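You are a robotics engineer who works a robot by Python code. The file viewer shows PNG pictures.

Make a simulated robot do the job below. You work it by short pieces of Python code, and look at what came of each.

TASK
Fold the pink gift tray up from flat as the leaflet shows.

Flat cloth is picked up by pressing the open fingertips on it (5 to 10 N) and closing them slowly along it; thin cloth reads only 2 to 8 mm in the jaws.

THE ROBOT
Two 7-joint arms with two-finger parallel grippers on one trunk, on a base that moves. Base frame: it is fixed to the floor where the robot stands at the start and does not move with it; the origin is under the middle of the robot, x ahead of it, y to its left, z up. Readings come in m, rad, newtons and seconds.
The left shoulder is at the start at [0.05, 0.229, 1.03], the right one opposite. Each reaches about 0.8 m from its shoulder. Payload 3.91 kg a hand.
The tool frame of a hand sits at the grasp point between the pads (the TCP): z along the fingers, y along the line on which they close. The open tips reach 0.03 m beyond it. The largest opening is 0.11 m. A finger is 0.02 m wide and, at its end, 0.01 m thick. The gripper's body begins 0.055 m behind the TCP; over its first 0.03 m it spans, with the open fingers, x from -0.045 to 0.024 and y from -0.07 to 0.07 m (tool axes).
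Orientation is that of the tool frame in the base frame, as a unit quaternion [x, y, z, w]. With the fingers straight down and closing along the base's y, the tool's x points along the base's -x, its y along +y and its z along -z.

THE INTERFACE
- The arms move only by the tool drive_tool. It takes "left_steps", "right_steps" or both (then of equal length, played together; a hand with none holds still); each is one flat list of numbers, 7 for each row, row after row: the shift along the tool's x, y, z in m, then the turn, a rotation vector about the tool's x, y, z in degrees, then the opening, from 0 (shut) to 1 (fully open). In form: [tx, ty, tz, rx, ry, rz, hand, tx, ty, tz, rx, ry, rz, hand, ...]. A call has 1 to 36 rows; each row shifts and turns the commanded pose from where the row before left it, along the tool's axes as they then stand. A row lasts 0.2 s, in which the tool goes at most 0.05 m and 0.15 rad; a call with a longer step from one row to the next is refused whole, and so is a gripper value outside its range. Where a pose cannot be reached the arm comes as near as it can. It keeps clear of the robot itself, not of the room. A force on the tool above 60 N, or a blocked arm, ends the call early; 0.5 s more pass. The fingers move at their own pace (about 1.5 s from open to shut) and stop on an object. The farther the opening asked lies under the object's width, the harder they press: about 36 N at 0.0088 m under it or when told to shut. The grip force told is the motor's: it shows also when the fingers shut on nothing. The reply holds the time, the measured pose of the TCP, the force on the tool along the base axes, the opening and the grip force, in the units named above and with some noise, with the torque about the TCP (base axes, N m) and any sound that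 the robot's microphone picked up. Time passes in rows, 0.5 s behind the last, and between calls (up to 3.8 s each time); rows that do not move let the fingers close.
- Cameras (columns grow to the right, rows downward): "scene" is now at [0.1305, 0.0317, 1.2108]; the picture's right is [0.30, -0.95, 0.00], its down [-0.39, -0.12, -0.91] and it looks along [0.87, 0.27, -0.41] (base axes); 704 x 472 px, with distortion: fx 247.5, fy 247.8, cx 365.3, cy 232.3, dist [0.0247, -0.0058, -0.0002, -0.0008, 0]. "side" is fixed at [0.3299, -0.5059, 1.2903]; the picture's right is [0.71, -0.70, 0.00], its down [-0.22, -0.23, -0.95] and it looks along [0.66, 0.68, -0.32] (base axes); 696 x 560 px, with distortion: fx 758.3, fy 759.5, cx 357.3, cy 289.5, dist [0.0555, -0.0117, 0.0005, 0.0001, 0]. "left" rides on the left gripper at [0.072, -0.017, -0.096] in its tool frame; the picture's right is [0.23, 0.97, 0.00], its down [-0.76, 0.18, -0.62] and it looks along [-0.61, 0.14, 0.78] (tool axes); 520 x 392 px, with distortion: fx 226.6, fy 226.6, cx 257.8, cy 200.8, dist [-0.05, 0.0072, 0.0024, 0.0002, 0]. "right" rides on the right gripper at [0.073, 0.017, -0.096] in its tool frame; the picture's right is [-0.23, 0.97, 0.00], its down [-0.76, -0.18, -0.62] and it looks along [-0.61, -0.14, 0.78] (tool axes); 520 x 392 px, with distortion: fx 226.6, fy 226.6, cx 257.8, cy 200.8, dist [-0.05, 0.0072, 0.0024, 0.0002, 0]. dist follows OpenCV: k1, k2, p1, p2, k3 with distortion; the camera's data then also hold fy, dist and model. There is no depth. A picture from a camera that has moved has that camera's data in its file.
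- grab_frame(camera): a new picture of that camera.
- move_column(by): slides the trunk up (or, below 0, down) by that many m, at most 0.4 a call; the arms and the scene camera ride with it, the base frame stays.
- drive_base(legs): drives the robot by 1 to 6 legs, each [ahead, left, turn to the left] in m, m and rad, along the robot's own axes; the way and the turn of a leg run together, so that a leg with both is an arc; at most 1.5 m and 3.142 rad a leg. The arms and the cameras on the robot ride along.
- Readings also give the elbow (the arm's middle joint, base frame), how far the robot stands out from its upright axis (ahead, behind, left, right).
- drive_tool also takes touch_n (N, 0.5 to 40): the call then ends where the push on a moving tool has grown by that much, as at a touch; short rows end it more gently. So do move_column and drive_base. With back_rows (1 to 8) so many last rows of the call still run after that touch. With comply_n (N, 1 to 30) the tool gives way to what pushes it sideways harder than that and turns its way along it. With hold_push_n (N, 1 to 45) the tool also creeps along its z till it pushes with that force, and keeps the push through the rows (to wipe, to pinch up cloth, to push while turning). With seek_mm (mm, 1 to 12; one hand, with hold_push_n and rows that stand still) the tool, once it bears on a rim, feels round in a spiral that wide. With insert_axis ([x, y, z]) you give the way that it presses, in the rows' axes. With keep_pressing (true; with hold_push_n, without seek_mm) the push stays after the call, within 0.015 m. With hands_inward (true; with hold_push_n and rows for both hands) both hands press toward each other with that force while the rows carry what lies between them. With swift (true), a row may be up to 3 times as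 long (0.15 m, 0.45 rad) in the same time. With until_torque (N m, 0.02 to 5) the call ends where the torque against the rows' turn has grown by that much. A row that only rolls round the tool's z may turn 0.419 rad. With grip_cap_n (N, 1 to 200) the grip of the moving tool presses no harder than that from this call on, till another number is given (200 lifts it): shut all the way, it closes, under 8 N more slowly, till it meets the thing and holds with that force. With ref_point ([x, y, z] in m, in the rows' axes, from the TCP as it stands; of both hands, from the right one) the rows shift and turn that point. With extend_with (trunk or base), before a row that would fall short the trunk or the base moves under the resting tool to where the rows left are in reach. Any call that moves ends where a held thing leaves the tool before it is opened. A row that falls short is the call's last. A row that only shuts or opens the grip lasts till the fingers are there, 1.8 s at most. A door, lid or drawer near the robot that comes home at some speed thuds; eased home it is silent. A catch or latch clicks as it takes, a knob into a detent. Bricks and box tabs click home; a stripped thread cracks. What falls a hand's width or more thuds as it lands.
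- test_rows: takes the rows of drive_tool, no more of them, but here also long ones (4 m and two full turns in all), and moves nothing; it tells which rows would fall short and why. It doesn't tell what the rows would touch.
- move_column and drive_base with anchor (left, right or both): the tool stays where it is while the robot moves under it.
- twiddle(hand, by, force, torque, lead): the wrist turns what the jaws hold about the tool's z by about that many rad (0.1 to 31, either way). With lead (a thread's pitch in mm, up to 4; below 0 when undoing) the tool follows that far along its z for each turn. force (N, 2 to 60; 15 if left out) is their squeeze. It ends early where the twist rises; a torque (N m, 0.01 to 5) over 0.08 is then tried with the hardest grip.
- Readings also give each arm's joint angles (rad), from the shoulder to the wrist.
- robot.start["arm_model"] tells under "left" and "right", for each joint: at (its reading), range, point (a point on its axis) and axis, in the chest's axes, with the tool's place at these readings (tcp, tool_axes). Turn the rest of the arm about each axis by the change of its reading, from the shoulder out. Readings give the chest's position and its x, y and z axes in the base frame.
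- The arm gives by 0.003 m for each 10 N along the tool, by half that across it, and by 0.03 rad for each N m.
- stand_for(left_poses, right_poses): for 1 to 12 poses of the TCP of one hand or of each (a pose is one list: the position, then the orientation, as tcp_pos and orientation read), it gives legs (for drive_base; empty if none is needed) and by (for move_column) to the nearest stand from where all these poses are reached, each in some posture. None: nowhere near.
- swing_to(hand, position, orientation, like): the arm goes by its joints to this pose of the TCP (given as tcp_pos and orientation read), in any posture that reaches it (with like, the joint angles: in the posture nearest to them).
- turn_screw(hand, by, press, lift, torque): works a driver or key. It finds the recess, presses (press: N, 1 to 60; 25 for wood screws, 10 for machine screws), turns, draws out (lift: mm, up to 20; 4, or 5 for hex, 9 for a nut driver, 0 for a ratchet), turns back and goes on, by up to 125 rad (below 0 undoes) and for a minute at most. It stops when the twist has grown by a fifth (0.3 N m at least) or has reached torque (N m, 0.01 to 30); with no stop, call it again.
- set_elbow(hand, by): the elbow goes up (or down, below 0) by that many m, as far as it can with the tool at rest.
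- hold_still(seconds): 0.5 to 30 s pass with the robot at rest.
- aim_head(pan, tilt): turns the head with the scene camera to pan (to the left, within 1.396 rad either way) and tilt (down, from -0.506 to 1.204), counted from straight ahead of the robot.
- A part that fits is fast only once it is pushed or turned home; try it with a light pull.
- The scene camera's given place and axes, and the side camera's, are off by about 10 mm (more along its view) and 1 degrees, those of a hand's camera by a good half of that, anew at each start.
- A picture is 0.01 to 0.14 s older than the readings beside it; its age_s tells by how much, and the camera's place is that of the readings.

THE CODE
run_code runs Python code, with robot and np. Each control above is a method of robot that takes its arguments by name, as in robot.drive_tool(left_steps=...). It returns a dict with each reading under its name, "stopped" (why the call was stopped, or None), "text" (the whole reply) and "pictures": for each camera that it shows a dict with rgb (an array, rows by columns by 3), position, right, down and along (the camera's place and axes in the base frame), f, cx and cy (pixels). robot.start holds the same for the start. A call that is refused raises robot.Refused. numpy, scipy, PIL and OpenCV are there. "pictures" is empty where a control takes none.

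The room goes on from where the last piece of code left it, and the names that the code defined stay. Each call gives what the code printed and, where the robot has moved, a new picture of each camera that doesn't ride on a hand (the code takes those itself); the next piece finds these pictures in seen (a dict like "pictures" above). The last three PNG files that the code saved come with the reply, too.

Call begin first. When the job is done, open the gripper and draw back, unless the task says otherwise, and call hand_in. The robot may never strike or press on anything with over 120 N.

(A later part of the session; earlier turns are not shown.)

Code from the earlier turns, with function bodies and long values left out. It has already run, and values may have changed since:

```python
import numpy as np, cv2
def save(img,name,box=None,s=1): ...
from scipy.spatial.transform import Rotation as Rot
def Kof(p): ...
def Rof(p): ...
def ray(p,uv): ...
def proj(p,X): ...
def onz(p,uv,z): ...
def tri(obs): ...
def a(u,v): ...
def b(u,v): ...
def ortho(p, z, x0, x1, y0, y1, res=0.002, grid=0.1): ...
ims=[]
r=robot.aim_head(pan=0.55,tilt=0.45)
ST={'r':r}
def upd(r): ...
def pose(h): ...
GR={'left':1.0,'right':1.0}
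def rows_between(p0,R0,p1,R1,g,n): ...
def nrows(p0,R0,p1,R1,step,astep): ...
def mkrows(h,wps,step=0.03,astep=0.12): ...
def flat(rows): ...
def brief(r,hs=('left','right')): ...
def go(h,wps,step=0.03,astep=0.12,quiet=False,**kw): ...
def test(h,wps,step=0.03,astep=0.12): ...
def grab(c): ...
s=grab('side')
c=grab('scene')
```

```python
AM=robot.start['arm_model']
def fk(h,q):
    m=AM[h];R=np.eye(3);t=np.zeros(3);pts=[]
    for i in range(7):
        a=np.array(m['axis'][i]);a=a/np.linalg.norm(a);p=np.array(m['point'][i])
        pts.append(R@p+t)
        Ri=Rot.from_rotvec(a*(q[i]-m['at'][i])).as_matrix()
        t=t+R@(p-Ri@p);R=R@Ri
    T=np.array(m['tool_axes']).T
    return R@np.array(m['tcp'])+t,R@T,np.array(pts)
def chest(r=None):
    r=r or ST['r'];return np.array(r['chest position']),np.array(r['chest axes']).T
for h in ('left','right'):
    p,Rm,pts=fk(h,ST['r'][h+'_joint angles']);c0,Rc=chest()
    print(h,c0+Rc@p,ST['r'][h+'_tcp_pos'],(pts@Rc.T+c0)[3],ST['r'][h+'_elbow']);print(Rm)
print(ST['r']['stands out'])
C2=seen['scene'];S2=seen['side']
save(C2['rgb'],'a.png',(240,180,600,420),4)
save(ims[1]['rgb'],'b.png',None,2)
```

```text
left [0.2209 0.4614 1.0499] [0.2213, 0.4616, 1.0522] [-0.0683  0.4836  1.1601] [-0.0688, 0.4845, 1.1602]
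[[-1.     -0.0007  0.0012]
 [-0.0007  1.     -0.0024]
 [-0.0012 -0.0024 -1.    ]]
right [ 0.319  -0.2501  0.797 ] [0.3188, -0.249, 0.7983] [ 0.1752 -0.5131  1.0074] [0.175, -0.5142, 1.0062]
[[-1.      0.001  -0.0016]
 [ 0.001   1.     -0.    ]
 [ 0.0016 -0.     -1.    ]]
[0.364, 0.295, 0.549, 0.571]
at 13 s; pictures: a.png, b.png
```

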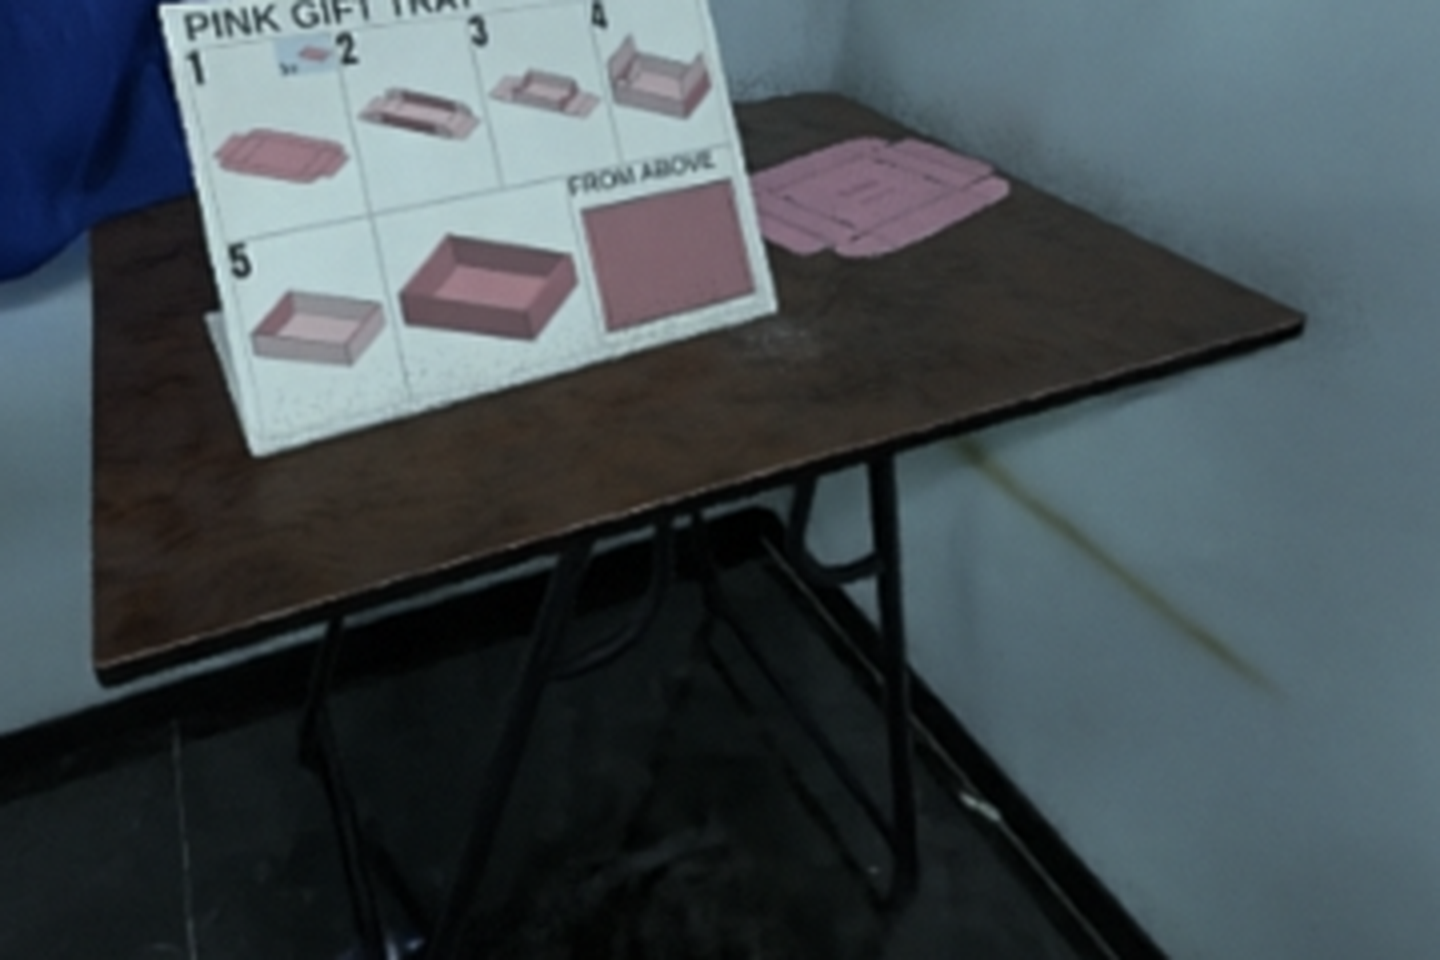

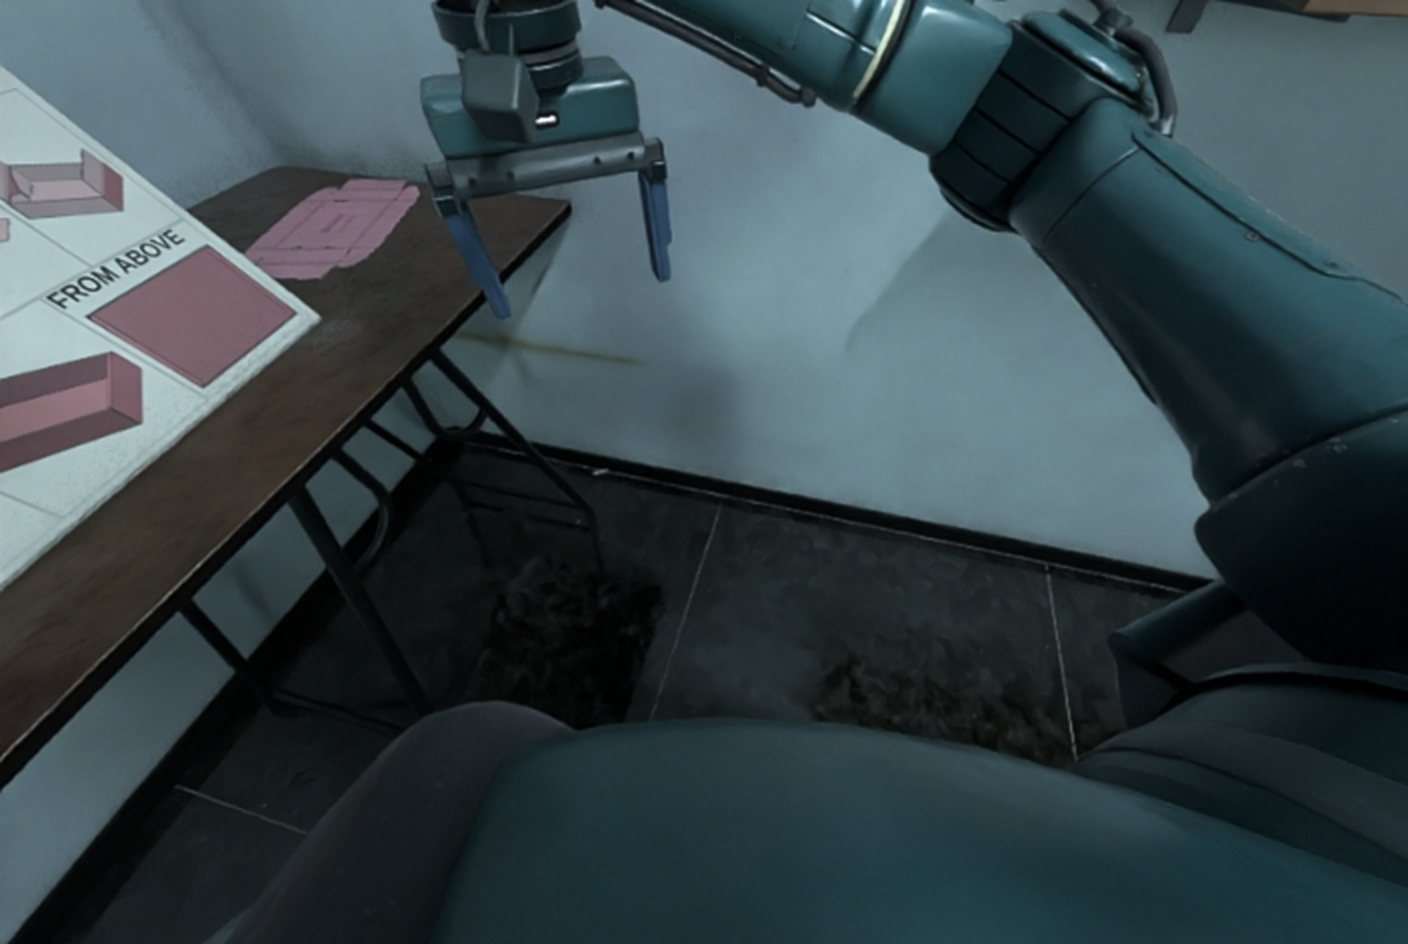

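```python
def a(u,v): return (240+u/4,180+v/4)
pts=onz(C2,[a(97,667),a(1303,314),a(835,93),a(92,232),a(255,456),a(777,311),a(207,315)],0.793)
print(pts)
e=pts[1]-pts[0];print('edge ang',np.degrees(np.arctan2(e[1],e[0])),np.linalg.norm(e))
e=pts[2]-pts[1];print('edge ang',np.degrees(np.arctan2(e[1],e[0])),np.linalg.norm(e))
e=pts[3]-pts[0];print('edge ang',np.degrees(np.arctan2(e[1],e[0])),np.linalg.norm(e))
print(tri([(C2,a(1303,314)),(S2,(562,486))]))
fl=onz(ims[1],np.array([(470,443),(600,475),(720,502),(1050,566),(1180,592)])/2,0.0);print(fl)
e=fl[0]-fl[-1];print('wall ang',np.degrees(np.arctan2(e[1],e[0])))
TH=np.radians(53)
U=np.array([np.sin(TH),-np.cos(TH),0]);V=np.array([np.cos(TH),np.sin(TH),0]);Z=np.array([0,0,1.])
def uvz(X): X=np.array(X); return np.stack([X@U,X@V,X[...,2]],-1)
print(uvz(pts));print(uvz(fl))
print('legs',uvz(onz(C2,[a(905,895),a(712,612)],0.0)),uvz(onz(ims[1],np.array([(595,525),(275,700)])/2,0.0)))
```

```text
[[ 0.3079  0.4013  0.793 ]
 [ 1.013  -0.1309  0.793 ]
 [ 1.3498  0.3146  0.793 ]
 [ 0.6124  0.792   0.793 ]
 [ 0.462   0.4463  0.793 ]
 [ 0.8036  0.2177  0.793 ]
 [ 0.5653  0.597   0.793 ]]
edge ang -37.047852928750096 0.8834086294532599
edge ang 52.912781010282444 0.5585342821518884
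edge ang 52.066237971568 0.49526213700594013
(array([ 1.0226, -0.1305,  0.7954]), [0.0065, 0.0065])
[[ 1.353   0.3134  0.    ]
 [ 1.0746 -0.0247  0.    ]
 [ 0.8475 -0.3142  0.    ]
 [ 0.3345 -1.02    0.    ]
 [ 0.1588 -1.2585  0.    ]]
wall ang 52.77624232301831
[[0.0044 0.5058 0.793 ]
 [0.8878 0.5051 0.793 ]
 [0.8886 1.0636 0.793 ]
 [0.0124 1.001  0.793 ]
 [0.1004 0.6344 0.793 ]
 [0.5108 0.6575 0.793 ]
 [0.0922 0.817  0.793 ]]
[[ 0.8919  1.0645  0.    ]
 [ 0.8731  0.627   0.    ]
 [ 0.8659  0.2591  0.    ]
 [ 0.881  -0.6133  0.    ]
 [ 0.8842 -0.9096  0.    ]]
legs [[0.7463 0.586  0.    ]
 [0.7601 1.0102 0.    ]] [[0.7102 0.5712 0.    ]
 [0.1405 1.0555 0.    ]]
at 13 s; pictures: none, as the robot has not moved
```

```python
import time
from scipy.optimize import least_squares
def W(u,v,z): return u*U+v*V+z*Z
RT=Rot.from_matrix(np.array([U,V,Z]).T)   # table frame -> base
def ori(zdir,ydir=None,xdir=None):
    # tool orientation from directions in table frame
    z=np.array(zdir,float);z/=np.linalg.norm(z)
    if ydir is not None:
        y=np.array(ydir,float);y-=z*(y@z);y/=np.linalg.norm(y);x=np.cross(y,z)
    else:
        x=np.array(xdir,float);x-=z*(x@z);x/=np.linalg.norm(x);y=np.cross(z,x)
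    return RT*Rot.from_matrix(np.array([x,y,z]).T)
def stand(u,v,hd,z): return W(u,v,z),Rot.from_euler('z',np.radians(hd)).as_matrix()
def ik(h,p,R,ch=None,n=30,seed=0,q0=None):
    c0,Rc=ch or chest()
    pl=Rc.T@(p-c0);Rl=Rc.T@R.as_matrix()
    lo,hi=np.array(AM[h]['range']).T
    rng=np.random.default_rng(seed);out=[]
    def f(q):
        pp,RR,_=fk(h,q)
        return np.r_[pp-pl,0.3*Rot.from_matrix(Rl.T@RR).as_rotvec()]
    for k in range(n):
        s=np.clip(q0,lo+0.06,hi-0.06) if (q0 is not None and k==0) else rng.uniform(lo+0.1,hi-0.1)
        o=least_squares(f,s,bounds=(lo+0.05,hi-0.05),max_nfev=40)
        if o.cost<1e-7:
            pts=fk(h,o.x)[2]@Rc.T+c0
            out.append((o.x,uvz(pts[3]),np.min(np.minimum(o.x-lo,hi-o.x))))
    return out
t0=time.time()
ch=stand(0.45,0.20,40,1.15)
for h,p in (('right',(0.72,0.70,0.83)),('left',(0.66,0.60,0.83))):
    print(h)
    for q,e,m in ik(h,W(*p),ori((0,0,-1),xdir=(0,-1,0)),ch,n=12): print(q,e,round(m,2))
print(time.time()-t0)
```

```text
right
[ 1.2104  0.4466 -1.3883  1.235  -1.8839  1.485  -2.5963] [0.8585 0.435  1.0518] 0.41
[ 1.4865  0.4319 -1.8707  1.2351 -1.5327  1.2294 -2.5602] [0.8587 0.4525 1.1197] 0.44
[ 1.0808  0.4101 -1.1559  1.2348  1.0835 -1.6022  0.4956] [0.8472 0.4276 1.0199] 0.4
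[ 1.2166  0.4475 -1.3988  1.2348  1.2655 -1.4795  0.5469] [0.8588 0.4354 1.0533] 0.53
left
[ 1.4384 -0.1609 -1.8463  1.1507 -1.5888  1.2863 -1.5824] [0.3724 0.5766 1.1045] 0.24
[ 0.7357 -0.3422 -0.7965  1.1502  0.327  -1.8813  1.1369] [0.3983 0.4717 0.9464] 0.06
[ 0.7989 -0.2894 -0.9032  1.1502  0.4747 -1.8491  1.2163] [0.3881 0.4897 0.9547] 0.11
2.978034257888794
at 13 s; pictures: none, as the robot has not moved
```

```python
r=upd(robot.move_column(by=0.22));brief(r)
print(r['chest position'],r['trunk travel left (down, up)'])
Rd=Rot.from_quat([0,1,0,0])
for h,p in (('right',(0.36,-0.2,0.92)),('left',(0.36,0.15,0.92))):
    print(h,ST['r'][h+'_joint angles'])
    for q,e,m in ik(h,np.array(p),Rd,n=25): print(q,W(*e),round(m,2))
```

```text
left p [0.2202 0.4615 1.2695] q [0. 1. 0. 0.] F [-0.9, -0.5, 0.4] w 0.1097 gf 0.0 elb [-0.067, 0.4812, 1.3805]
right p [ 0.3186 -0.2505  1.018 ] q [0.001 1.    0.    0.   ] F [0.2, 0.3, 0.9] w 0.1101 gf 0.1 elb [0.1749, -0.513, 1.2266]
t 16.5 stopped None []
[0.0001, 0.0007, 1.2469] [-0.47, 0.033]
right [1.384, 1.216, -1.524, 2.349, -1.707, 1.525, -2.007]
[ 1.8431  0.7228 -2.4068  2.0934  1.4146 -0.9064  1.3371] [ 0.2866 -0.4233  1.2975] 0.16
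[ 0.8639  0.9074 -1.2291  2.0934 -2.0489  1.5735 -2.0308] [ 0.2109 -0.4609  1.1184] 0.42
[ 1.1976  0.9374 -1.6208  2.0934 -1.9425  1.3829 -1.9444] [ 0.2356 -0.4663  1.1732] 0.42
[ 0.4121  0.6726 -0.6596  2.0933  0.8294 -1.9059  0.8774] [ 0.1647 -0.4118  1.0241] 0.1
[ 1.2106  0.9369 -1.6359  2.0933  1.203  -1.3755  1.2001] [ 0.2365 -0.4662  1.1753] 0.42
[ 0.7162  0.8641 -1.0514  2.0931  1.0325 -1.6662  1.0591] [ 0.1984 -0.4528  1.0916] 0.34
[ 0.3902  0.6495 -0.6285  2.0933  0.806  -1.9275  0.8558] [ 0.1616 -0.4064  1.0182] 0.08
[ 1.4894  0.8977 -1.9649  2.0939  1.2836 -1.205   1.2598] [ 0.2565 -0.4591  1.2223] 0.42
left [0.822, 2.211, -0.424, 2.018, 2.182, -1.798, 0.129]
[ 1.6     0.6855 -2.0894  2.0615  1.34   -1.1225  1.423 ] [0.3013 0.4125 1.2442] 0.45
[ 1.0797  0.7737 -1.4844  2.0621 -2.0009  1.5066 -1.8548] [0.2587 0.4321 1.1372] 0.45
[ 1.4009  0.7495 -1.8551  2.0618 -1.8798  1.284  -1.7664] [0.2857 0.4268 1.2007] 0.45
[ 0.5983  0.6263 -0.9158  2.0615  0.8825 -1.8537  1.0713] [0.2068 0.3986 1.0385] 0.15
[ 0.4929  0.5491 -0.7832  2.0615  0.7868 -1.9429  0.986 ] [0.1911 0.3795 1.0141] 0.06
[ 1.3402  0.7612 -1.7846  2.061   1.2398 -1.3278  1.3584] [0.2808 0.4294 1.1883] 0.45
[ 1.4755  0.7312 -1.9424  2.0619  1.2895 -1.2268  1.3936] [0.2915 0.4228 1.2164] 0.45
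[ 1.5276  0.714  -2.0035  2.0611 -1.8303  1.1844 -1.7364] [0.2957 0.419  1.2278] 0.45
at 17 s; pictures: scene, side
```

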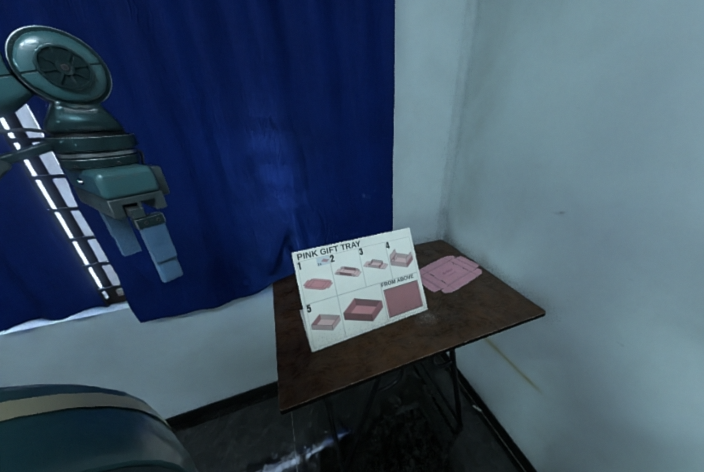

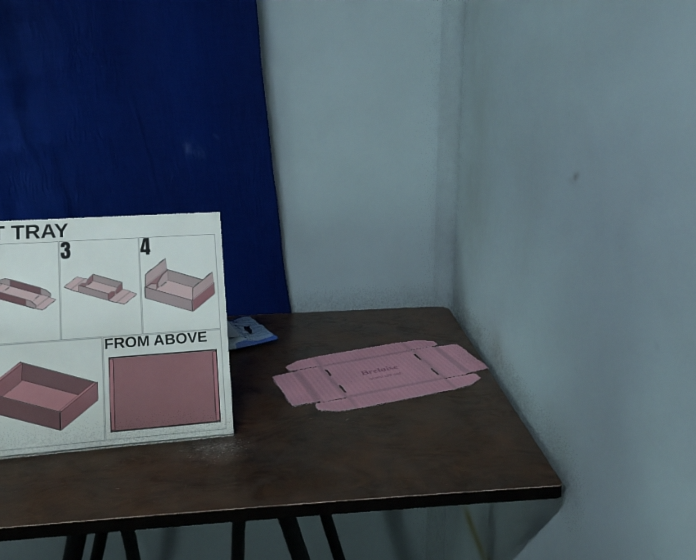

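```python
go('right',[((0.48,-0.06,1.12),)])
print(ST['r']['right_joint angles'],ST['r']['stands out'])
sol=ik('left',np.array((0.40,0.22,1.18)),Rd,n=25)
for q,e,m in sol: print(q,W(*e),round(m,2))
```

```text
right p [ 0.4789 -0.059   1.119 ] q [ 0.     1.    -0.001 -0.002] F [0.1, 0.2, 0.3] w 0.1101 gf 0.1 elb [0.3464, -0.3211, 1.2556]
t 18.8 stopped None ["right joints allow a turn about the tool's z of: [4.887, -0.873]"]
[1.592, 0.372, -1.414, 1.541, -1.555, 1.738, -1.969] [0.524, 0.295, 0.548, 0.387]
[ 2.2813  0.8835 -2.0392  1.9754 -1.1333  1.5069 -2.1689] [0.2161 0.4576 1.3807] 0.5
[ 1.9688  0.9381 -1.6533  1.9753 -1.2599  1.6975 -2.0942] [0.2351 0.4675 1.326 ] 0.31
[ 1.5882  0.9025 -1.1871  1.9748  1.7447 -1.93    1.1061] [0.2571 0.4611 1.2613] 0.08
[-0.6923  2.331   0.8839  1.9748  2.1023 -1.3857  0.9081] [0.2039 0.4433 1.4153] 0.23
[ 1.6646  0.9189 -1.2819  1.9748  1.7735 -1.8798  1.096 ] [0.2525 0.4641 1.275 ] 0.13
[ 1.5652  0.8969 -1.1587  1.9751  1.7356 -1.9451  1.1089] [0.2584 0.4601 1.2571] 0.06
[ 1.5684  0.898  -1.1627  1.9755  1.737  -1.9427  1.1085] [0.2582 0.4603 1.2577] 0.06
at 19 s; pictures: scene, side
```

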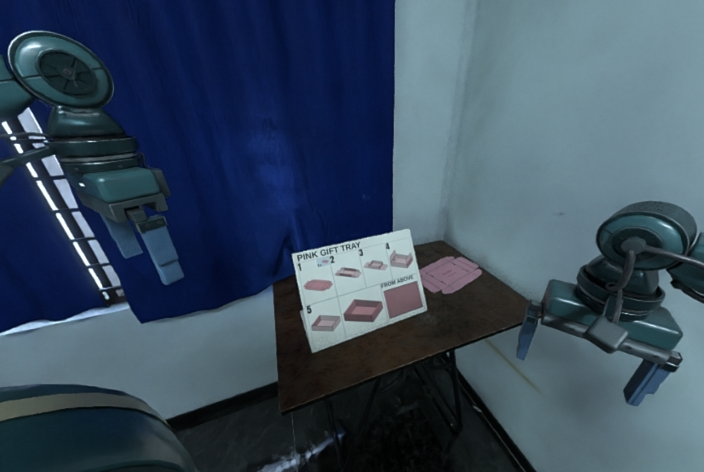

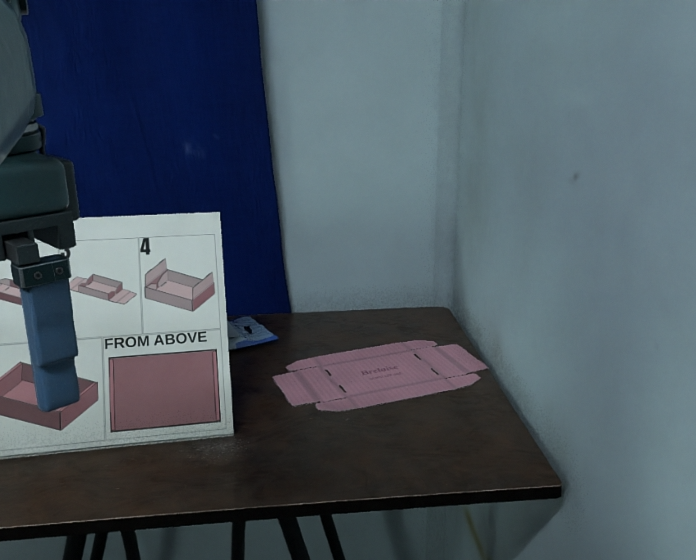

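```python
Rside=Rot.from_euler('z',np.radians(45.6))*Rd
go('right',[((0.56,-0.27,1.19),Rside,0.5)])
r=upd(robot.hold_still(seconds=1))
s1=grab('side');p1=pose('right');w1=r['right_grip_width']
save(s1['rgb'],'a.png',None,2)
print(proj(s1,p1[0]),w1)
```

```text
right p [ 0.5395 -0.2183  1.1757] q [-0.296  0.955  0.001  0.001] F [-0.6, 0.3, -0.4] w 0.0551 gf 0.1 elb [0.3111, -0.3953, 1.2849]
t 20.3 stopped None ['right hand out of reach, approached as far as the arm can: row 7 (row 7: joint 7 at its end (1 is at the shoulder); short by 0.029 m and 0.105 rad)', "right joints allow a turn about the tool's z of: [5.934, 0.0]"]
[252.9844 286.1627] 0.0551
at 21 s; pictures: scene, side, a.png
```

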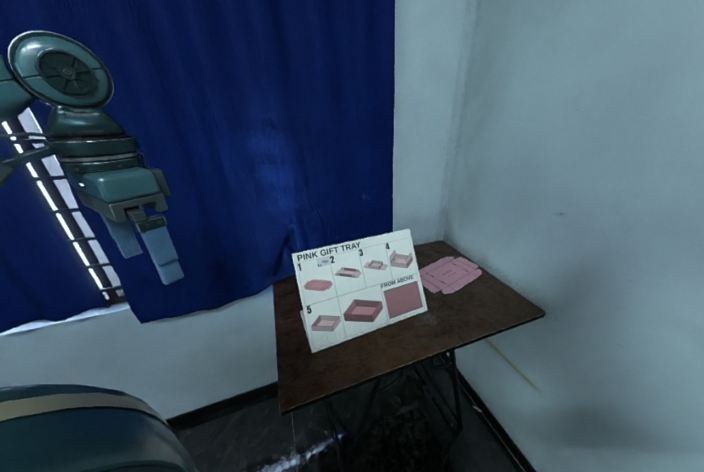

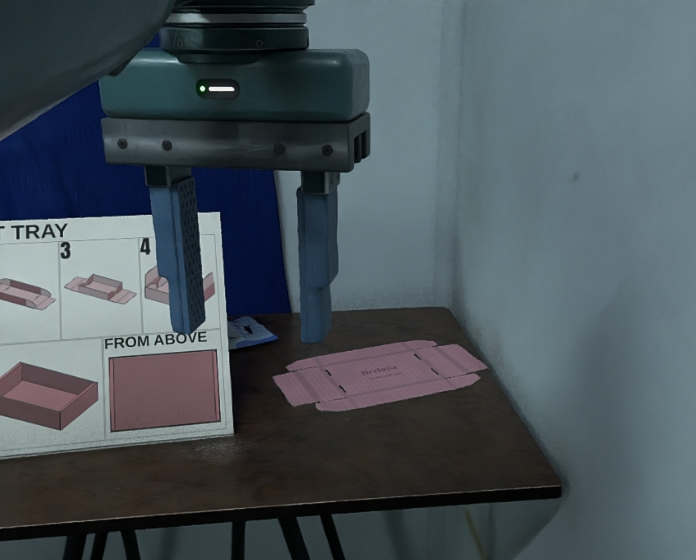

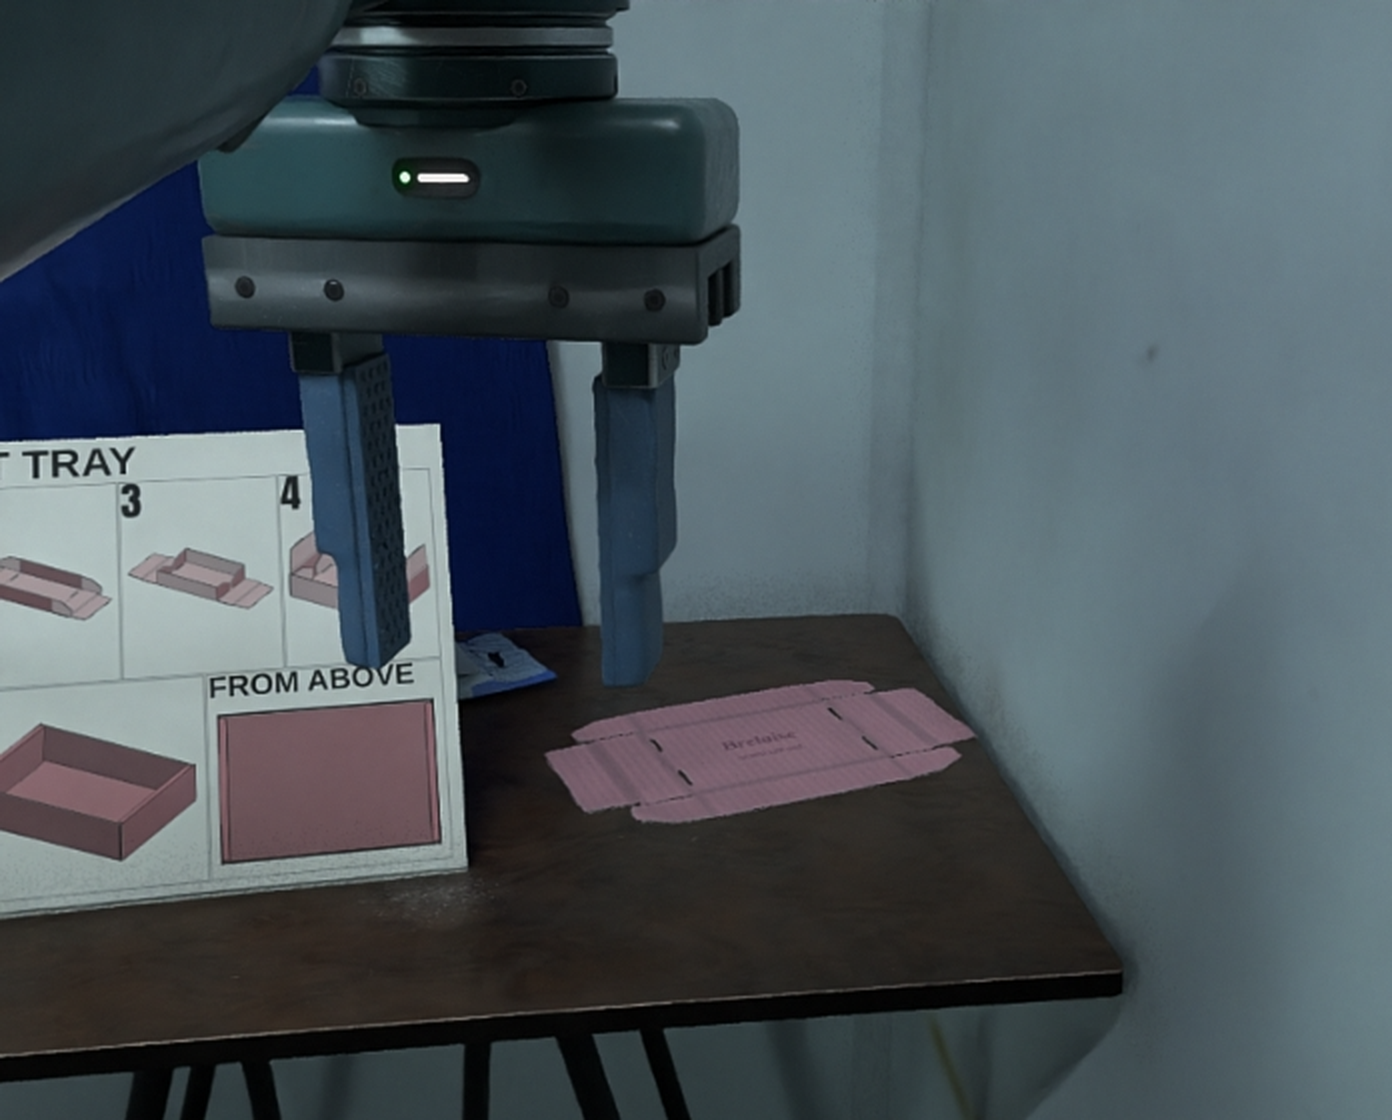

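```python
go('right',[((0.48,-0.06,1.12),Rd,1.0)])
print(ST['r']['stands out'])
def base_pose(): return np.array(ST['r']['robot x, y, heading'],float)
def drive_to(u,v,hd,**kw):
    x,y,th=base_pose();T=W(u,v,0)[:2]-np.array([x,y]);c,s=np.cos(th),np.sin(th)
    legs=[[c*T[0]+s*T[1],-s*T[0]+c*T[1],0.0]]
    dth=np.radians(hd)-th
    if abs(dth)>0.01: legs.append([0,0,float(dth)])
    r=upd(robot.drive_base(legs=[[float(x) for x in l] for l in legs],**kw));brief(r)
    x,y,th=base_pose();print('base uv',uvz(np.array([x,y,0])),np.degrees(th),r['stands out'])
    return r
drive_to(0.33,0.15,22)
print(uvz(np.array(ST['r']['right_elbow'])),uvz(pose('right')[0]),uvz(pose('left')[0]))
upd(robot.aim_head(pan=0.0,tilt=0.8));
```

```text
right p [ 0.4793 -0.0607  1.1206] q [-0.002  1.    -0.003  0.002] F [0.6, -0.2, -0.7] w 0.11 gf 0.0 elb [0.3433, -0.3261, 1.2718]
t 23.0 stopped None ["right joints allow a turn about the tool's z of: [4.887, -0.873]"]
[0.523, 0.295, 0.548, 0.388]
left p [0.3804 0.4309 1.2704] q [-0.191  0.982  0.     0.   ] F [0.8, -0.5, -0.1] w 0.1097 gf 0.0 elb [0.1042, 0.3408, 1.3852]
right p [0.8145 0.0423 1.1204] q [-0.195  0.981 -0.002  0.002] F [-0.4, -0.3, -0.6] w 0.11 gf 0.1 elb [0.7888, -0.2531, 1.2722]
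t 26.5 stopped None []
base uv [0.3265 0.1426 0.    ] 22.116170892049777 [0.524, 0.295, 0.548, 0.389]
[0.7823 0.2726 1.2722] [0.625  0.524  1.1204] [0.0445 0.5731 1.2704]
at 28 s; pictures: scene, side
```

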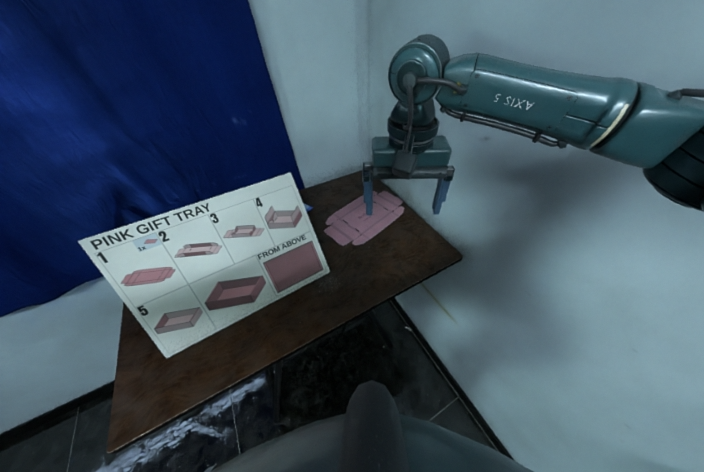

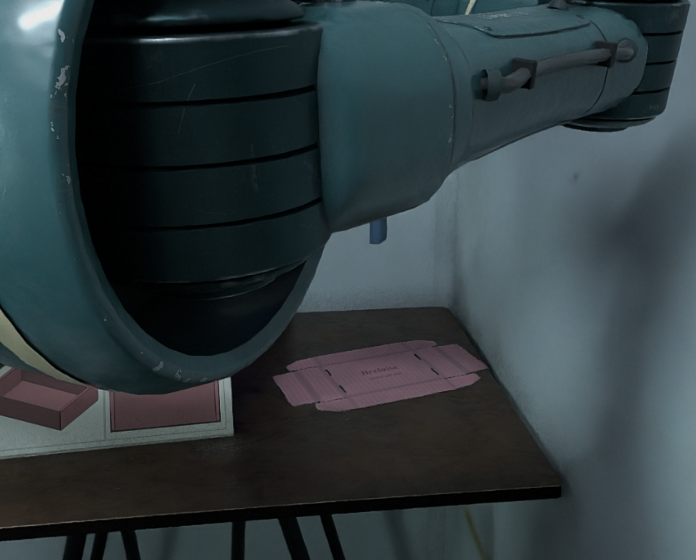

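```python
drive_to(0.36,0.22,45,touch_n=10)
print(uvz(np.array(ST['r']['right_elbow'])),uvz(pose('right')[0]),uvz(pose('left')[0]))
upd(robot.aim_head(pan=-0.45,tilt=0.85));
```

```text
left p [0.2568 0.4469 1.2704] q [-0.378  0.926 -0.001  0.   ] F [0.0, 0.3, -0.3] w 0.1097 gf 0.1 elb [0.0359, 0.2612, 1.3832]
right p [0.8066 0.2515 1.121 ] q [-0.38   0.925 -0.002  0.003] F [0.8, -0.3, -0.5] w 0.11 gf 0.0 elb [0.8967, -0.0329, 1.2686]
t 33.4 stopped None []
base uv [0.3596 0.2217 0.    ] 44.461524902151886 [0.523, 0.295, 0.548, 0.388]
[0.7359 0.5134 1.2686] [0.4928 0.6863 1.121 ] [-0.0639  0.5115  1.2704]
at 35 s; pictures: scene, side
```

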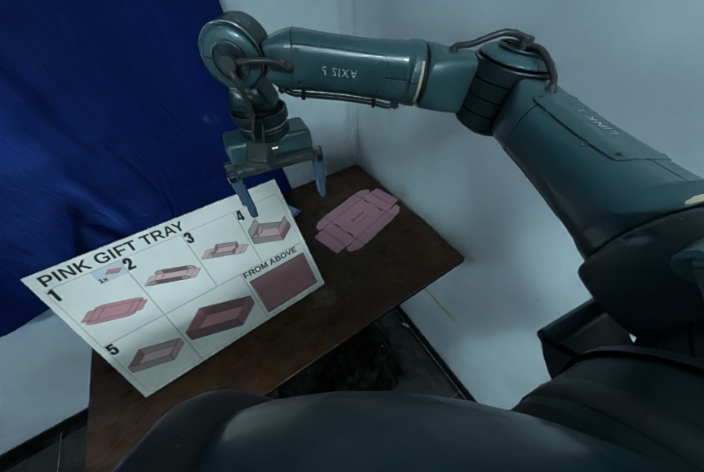

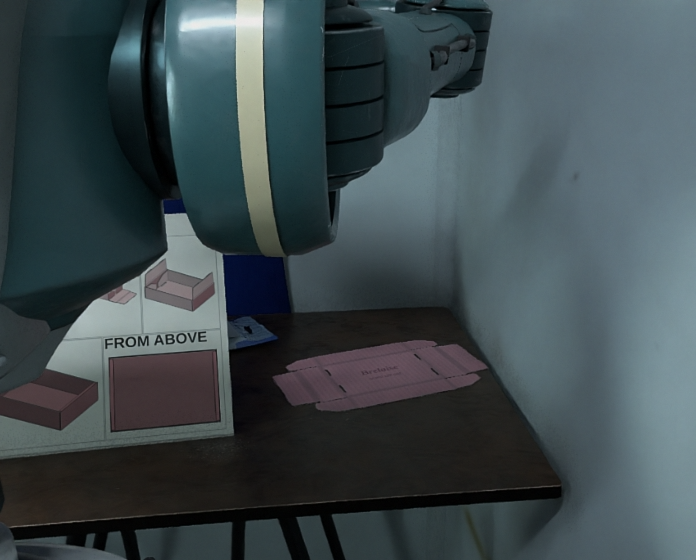

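```python
def fkJ(h,q):
    m=AM[h];R=np.eye(3);t=np.zeros(3);pts=[];axs=[]
    for i in range(7):
        a_=np.array(m['axis'][i]);a_=a_/np.linalg.norm(a_);p=np.array(m['point'][i])
        pts.append(R@p+t);axs.append(R@a_)
        th=q[i]-m['at'][i];K=np.array([[0,-a_[2],a_[1]],[a_[2],0,-a_[0]],[-a_[1],a_[0],0]])
        Ri=np.eye(3)+np.sin(th)*K+(1-np.cos(th))*K@K
        t=t+R@(p-Ri@p);R=R@Ri
    p=R@np.array(m['tcp'])+t;pts=np.array(pts);axs=np.array(axs)
    J=np.vstack([np.cross(axs,p-pts).T,axs.T])
    return p,R@np.array(m['tool_axes']).T,pts,J
def dls(h,q,p,R,ch=None,it=30):
    c0,Rc=ch or chest();pl=Rc.T@(p-c0);Rl=Rc.T@R.as_matrix()
    lo,hi=np.array(AM[h]['range']).T;lo=lo+0.05;hi=hi-0.05;q=np.array(q,float)
    for k in range(it):
        pp,RR,pts,J=fkJ(h,q)
        e=np.r_[pl-pp,0.3*Rot.from_matrix(Rl@RR.T).as_rotvec()];J=J.copy();J[3:]*=0.3
        if np.linalg.norm(e)<2e-4: break
        dq=J.T@np.linalg.solve(J@J.T+1e-4*np.eye(6),e)
        blk=((q<=lo+1e-6)&(dq<0))|((q>=hi-1e-6)&(dq>0))
        if blk.any():
            J[:,blk]=0;dq=J.T@np.linalg.solve(J@J.T+1e-4*np.eye(6),e)
        q=np.clip(q+dq*min(1,0.3/np.abs(dq).max()),lo,hi)
    pts=fkJ(h,q)[2]@Rc.T+c0
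    return q,np.linalg.norm(e),uvz(pts)
def predict(h,wps,q=None,ch=None,verbose=True):
    p0,R0=pose(h)
    if q is None: q=ST['r'][h+'_joint angles']
    else:
        c0,Rc=ch or chest();pp,RR,_,_=fkJ(h,q);p0=c0+Rc@pp;R0=Rot.from_matrix(Rc@RR)
    mu=-9;me=0
    for w in wps:
        p1=p0 if w[0] is None else np.array(w[0],float);R1=R0 if len(w)<2 or w[1] is None else w[1]
        n=nrows(p0,R0,p1,R1,0.03,0.15);dR=(R0.inv()*R1).as_rotvec()
        for k in range(1,n+1):
            q,e,pts=dls(h,q,p0+(p1-p0)*k/n,R0*Rot.from_rotvec(dR*k/n),ch);mu=max(mu,pts[3,0],pts[5,0]);me=max(me,e)
        p0,R0=p1,R1
    if verbose: print(h,'q',q.round(2),'elbow',pts[3].round(3),'wrist',pts[5].round(3),'max u %.3f err %.4f'%(mu,me))
    return q,mu,me
def state():
    r=ST['r']
    for h in ('left','right'):
        p,R=pose(h);M=(RT.inv()*R).as_matrix()
        print(h,'uvz',uvz(p),'z',M[:,2].round(3),'y',M[:,1].round(3),'elb',uvz(np.array(r[h+'_elbow'])).round(3),'q',np.round(r[h+'_joint angles'],2),'F',uvz(np.array(r[h+'_contact_force'])).round(1),'w',r[h+'_grip_width'])
Rv=ori((0,0,-1),xdir=(-0.2,-1,0))
predict('right',[(W(0.66,0.72,1.12),Rv),(W(0.69,0.74,0.95),Rv)])
state()
```

```text
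right q [ 1.35  0.64 -1.56  1.22 -1.7   1.4  -2.5 ] elbow [0.799 0.465 1.195] wrist [0.69 0.74 1.14] max u 0.810 err 0.0000
left uvz [-0.0636  0.5118  1.2704] z [-0.001 -0.002 -1.   ] y [-0.989  0.151  0.001] elb [-0.129  0.23   1.383] q [ 0.83  2.21 -0.44  2.02  2.17 -1.79  0.13] F [-0.6  0.1  0.3] w 0.1097
right uvz [0.4932 0.6863 1.1209] z [ 0.005  0.004 -1.   ] y [-0.989  0.147 -0.004] elb [0.736 0.513 1.269] q [ 1.63  0.38 -1.46  1.55 -1.52  1.7  -1.98] F [ 0.3  0.4 -0.3] w 0.11
at 35 s; pictures: none, as the robot has not moved
```

```python
go('right',[(W(0.62,0.73,1.13),Rv)],quiet=True);state()
go('right',[(W(0.67,0.75,1.02),Rv)],quiet=True);state()
upd(robot.hold_still(seconds=0.5))
h1=grab('right');save(h1['rgb'],'a.png',None,2.5)
```

```text
left uvz [-0.0638  0.5117  1.2704] z [-0.001 -0.002 -1.   ] y [-0.989  0.151  0.001] elb [-0.129  0.23   1.383] q [ 0.83  2.21 -0.44  2.02  2.17 -1.79  0.13] F [-0.2  0.5 -0.5] w 0.1097
right uvz [0.6199 0.731  1.1291] z [ 0.  0. -1.] y [-0.98   0.198  0.   ] elb [0.785 0.484 1.273] q [ 1.64  0.57 -1.45  1.36 -1.55  1.73 -2.29] F [ 0.5  0.1 -0.2] w 0.11
left uvz [-0.0635  0.5118  1.2705] z [-0.001 -0.002 -1.   ] y [-0.989  0.151  0.001] elb [-0.129  0.23   1.383] q [ 0.83  2.21 -0.44  2.02  2.17 -1.79  0.13] F [ 0.1 -0.3  0.1] w 0.1097
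right uvz [0.6692 0.7502 1.02  ] z [-0.003 -0.001 -1.   ] y [-0.98   0.198  0.003] elb [0.793 0.476 1.226] q [ 1.46  0.6  -1.52  1.24 -1.65  1.53 -2.46] F [ 0.1  0.4 -0.5] w 0.11
at 38 s; pictures: scene, side, a.png
```

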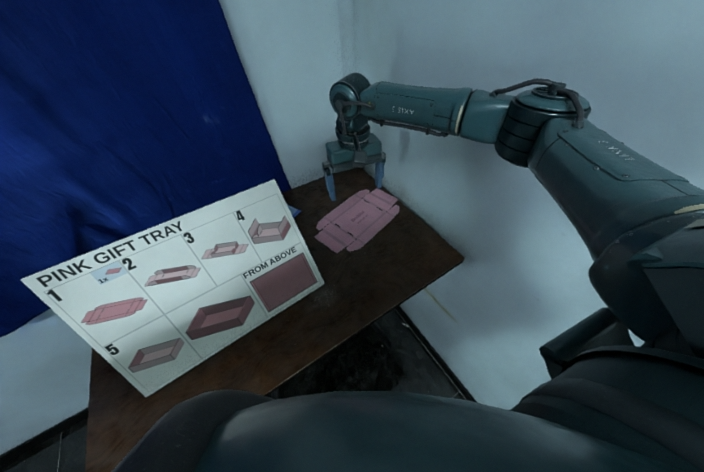

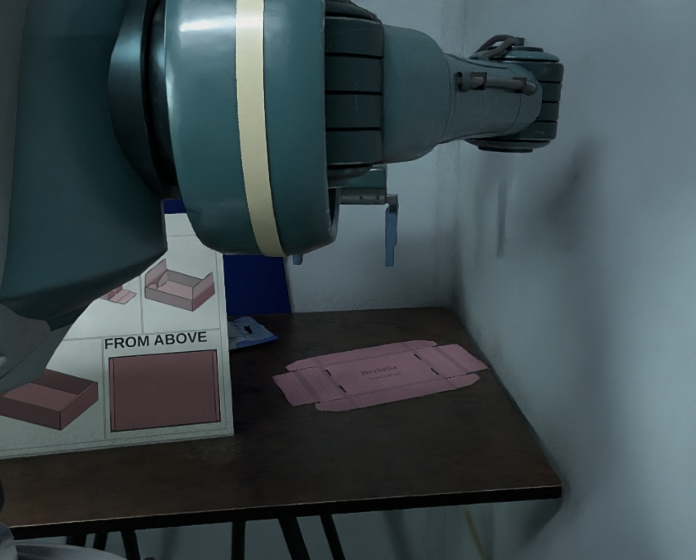

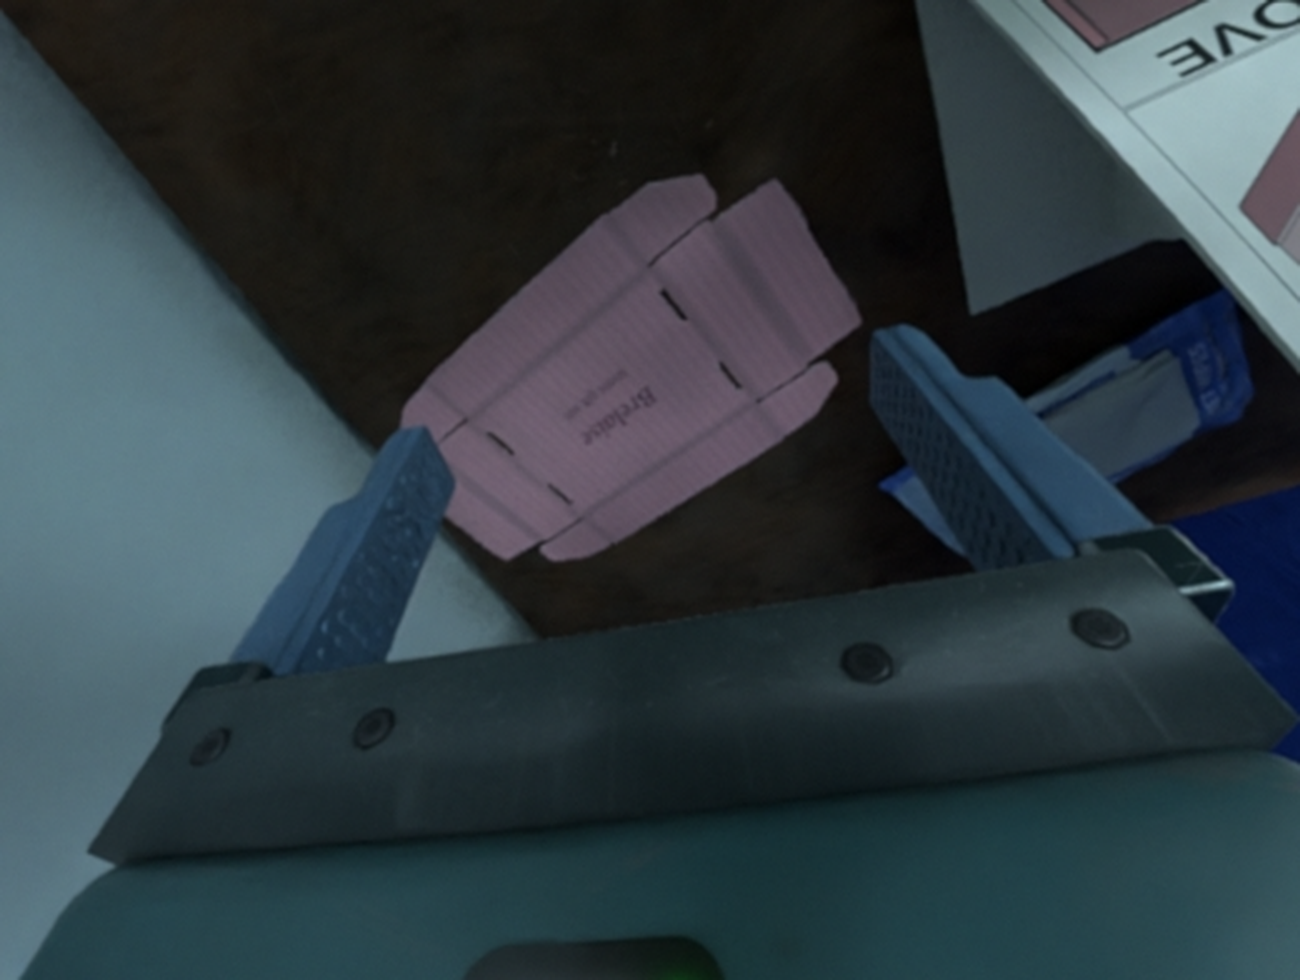

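```python
def projf(p,Wp):
    Xc=(Wp-p['position'])@Rof(p).T
    x=Xc[...,0]/Xc[...,2];y=Xc[...,1]/Xc[...,2];r2=x*x+y*y
    k1,k2,p1,p2,k3=p['dist'];f=1+k1*r2+k2*r2*r2
    xd=x*f+2*p1*x*y+p2*(r2+2*x*x);yd=y*f+p1*(r2+2*y*y)+2*p2*x*y
    u=xd*p['f']+p['cx'];v=yd*p['fy']+p['cy'];bad=(Xc[...,2]<=0.005)|(r2>4);u=np.where(bad,-10,u)
    return u,v
def top(p,z,u0=0.5,u1=0.92,v0=0.45,v1=1.0,res=0.0005,grid=0.05,gain=1.5):
    us=np.arange(u0,u1,res);vs=np.arange(v1,v0,-res);Vv,Uu=np.meshgrid(vs,us,indexing='ij')
    Wp=Uu[...,None]*U+Vv[...,None]*V+z*Z
    u,v=projf(p,Wp)
    img=cv2.remap(np.ascontiguousarray(p['rgb']).astype(np.uint8),u.astype(np.float32),v.astype(np.float32),cv2.INTER_CUBIC)
    img=np.clip(img*gain,0,255).astype(np.uint8)
    if grid:
        for gv in np.arange(np.ceil(v0/grid)*grid,v1,grid):
            r_=int(round((v1-gv)/res));cv2.putText(img,'%.2f'%gv,(2,r_+4),0,0.4,(255,255,0),1)
            for gu in np.arange(np.ceil(u0/grid)*grid,u1,grid):
                cv2.drawMarker(img,(int(round((gu-u0)/res)),r_),(255,255,0),cv2.MARKER_CROSS,7,1)
        for gu in np.arange(np.ceil(u0/grid)*grid,u1,grid):
            cv2.putText(img,'%.2f'%gu,(int(round((gu-u0)/res))-15,12),0,0.4,(255,255,0),1)
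    return img
go('right',[(W(0.70,0.78,0.92),Rv)],quiet=True);state()
upd(robot.hold_still(seconds=0.5))
h2=grab('right');save(h2['rgb'],'a.png',None,2.5)
save(np.hstack([top(h1,0.795,v0=0.62),top(h2,0.795,v0=0.62)]),'b.png')
```

```text
left uvz [-0.0636  0.5116  1.2705] z [-0.001 -0.002 -1.   ] y [-0.989  0.151  0.001] elb [-0.129  0.23   1.383] q [ 0.83  2.21 -0.44  2.02  2.17 -1.79  0.13] F [-0.9 -0.7  0.5] w 0.1097
right uvz [0.7013 0.7802 0.9194] z [-0.005 -0.004 -1.   ] y [-0.982  0.187  0.004] elb [0.757 0.496 1.178] q [ 1.31  0.47 -1.54  0.87 -1.69  1.35 -2.7 ] F [-0.6 -0.4  0.5] w 0.11
at 40 s; pictures: scene, side, a.png, b.png
```

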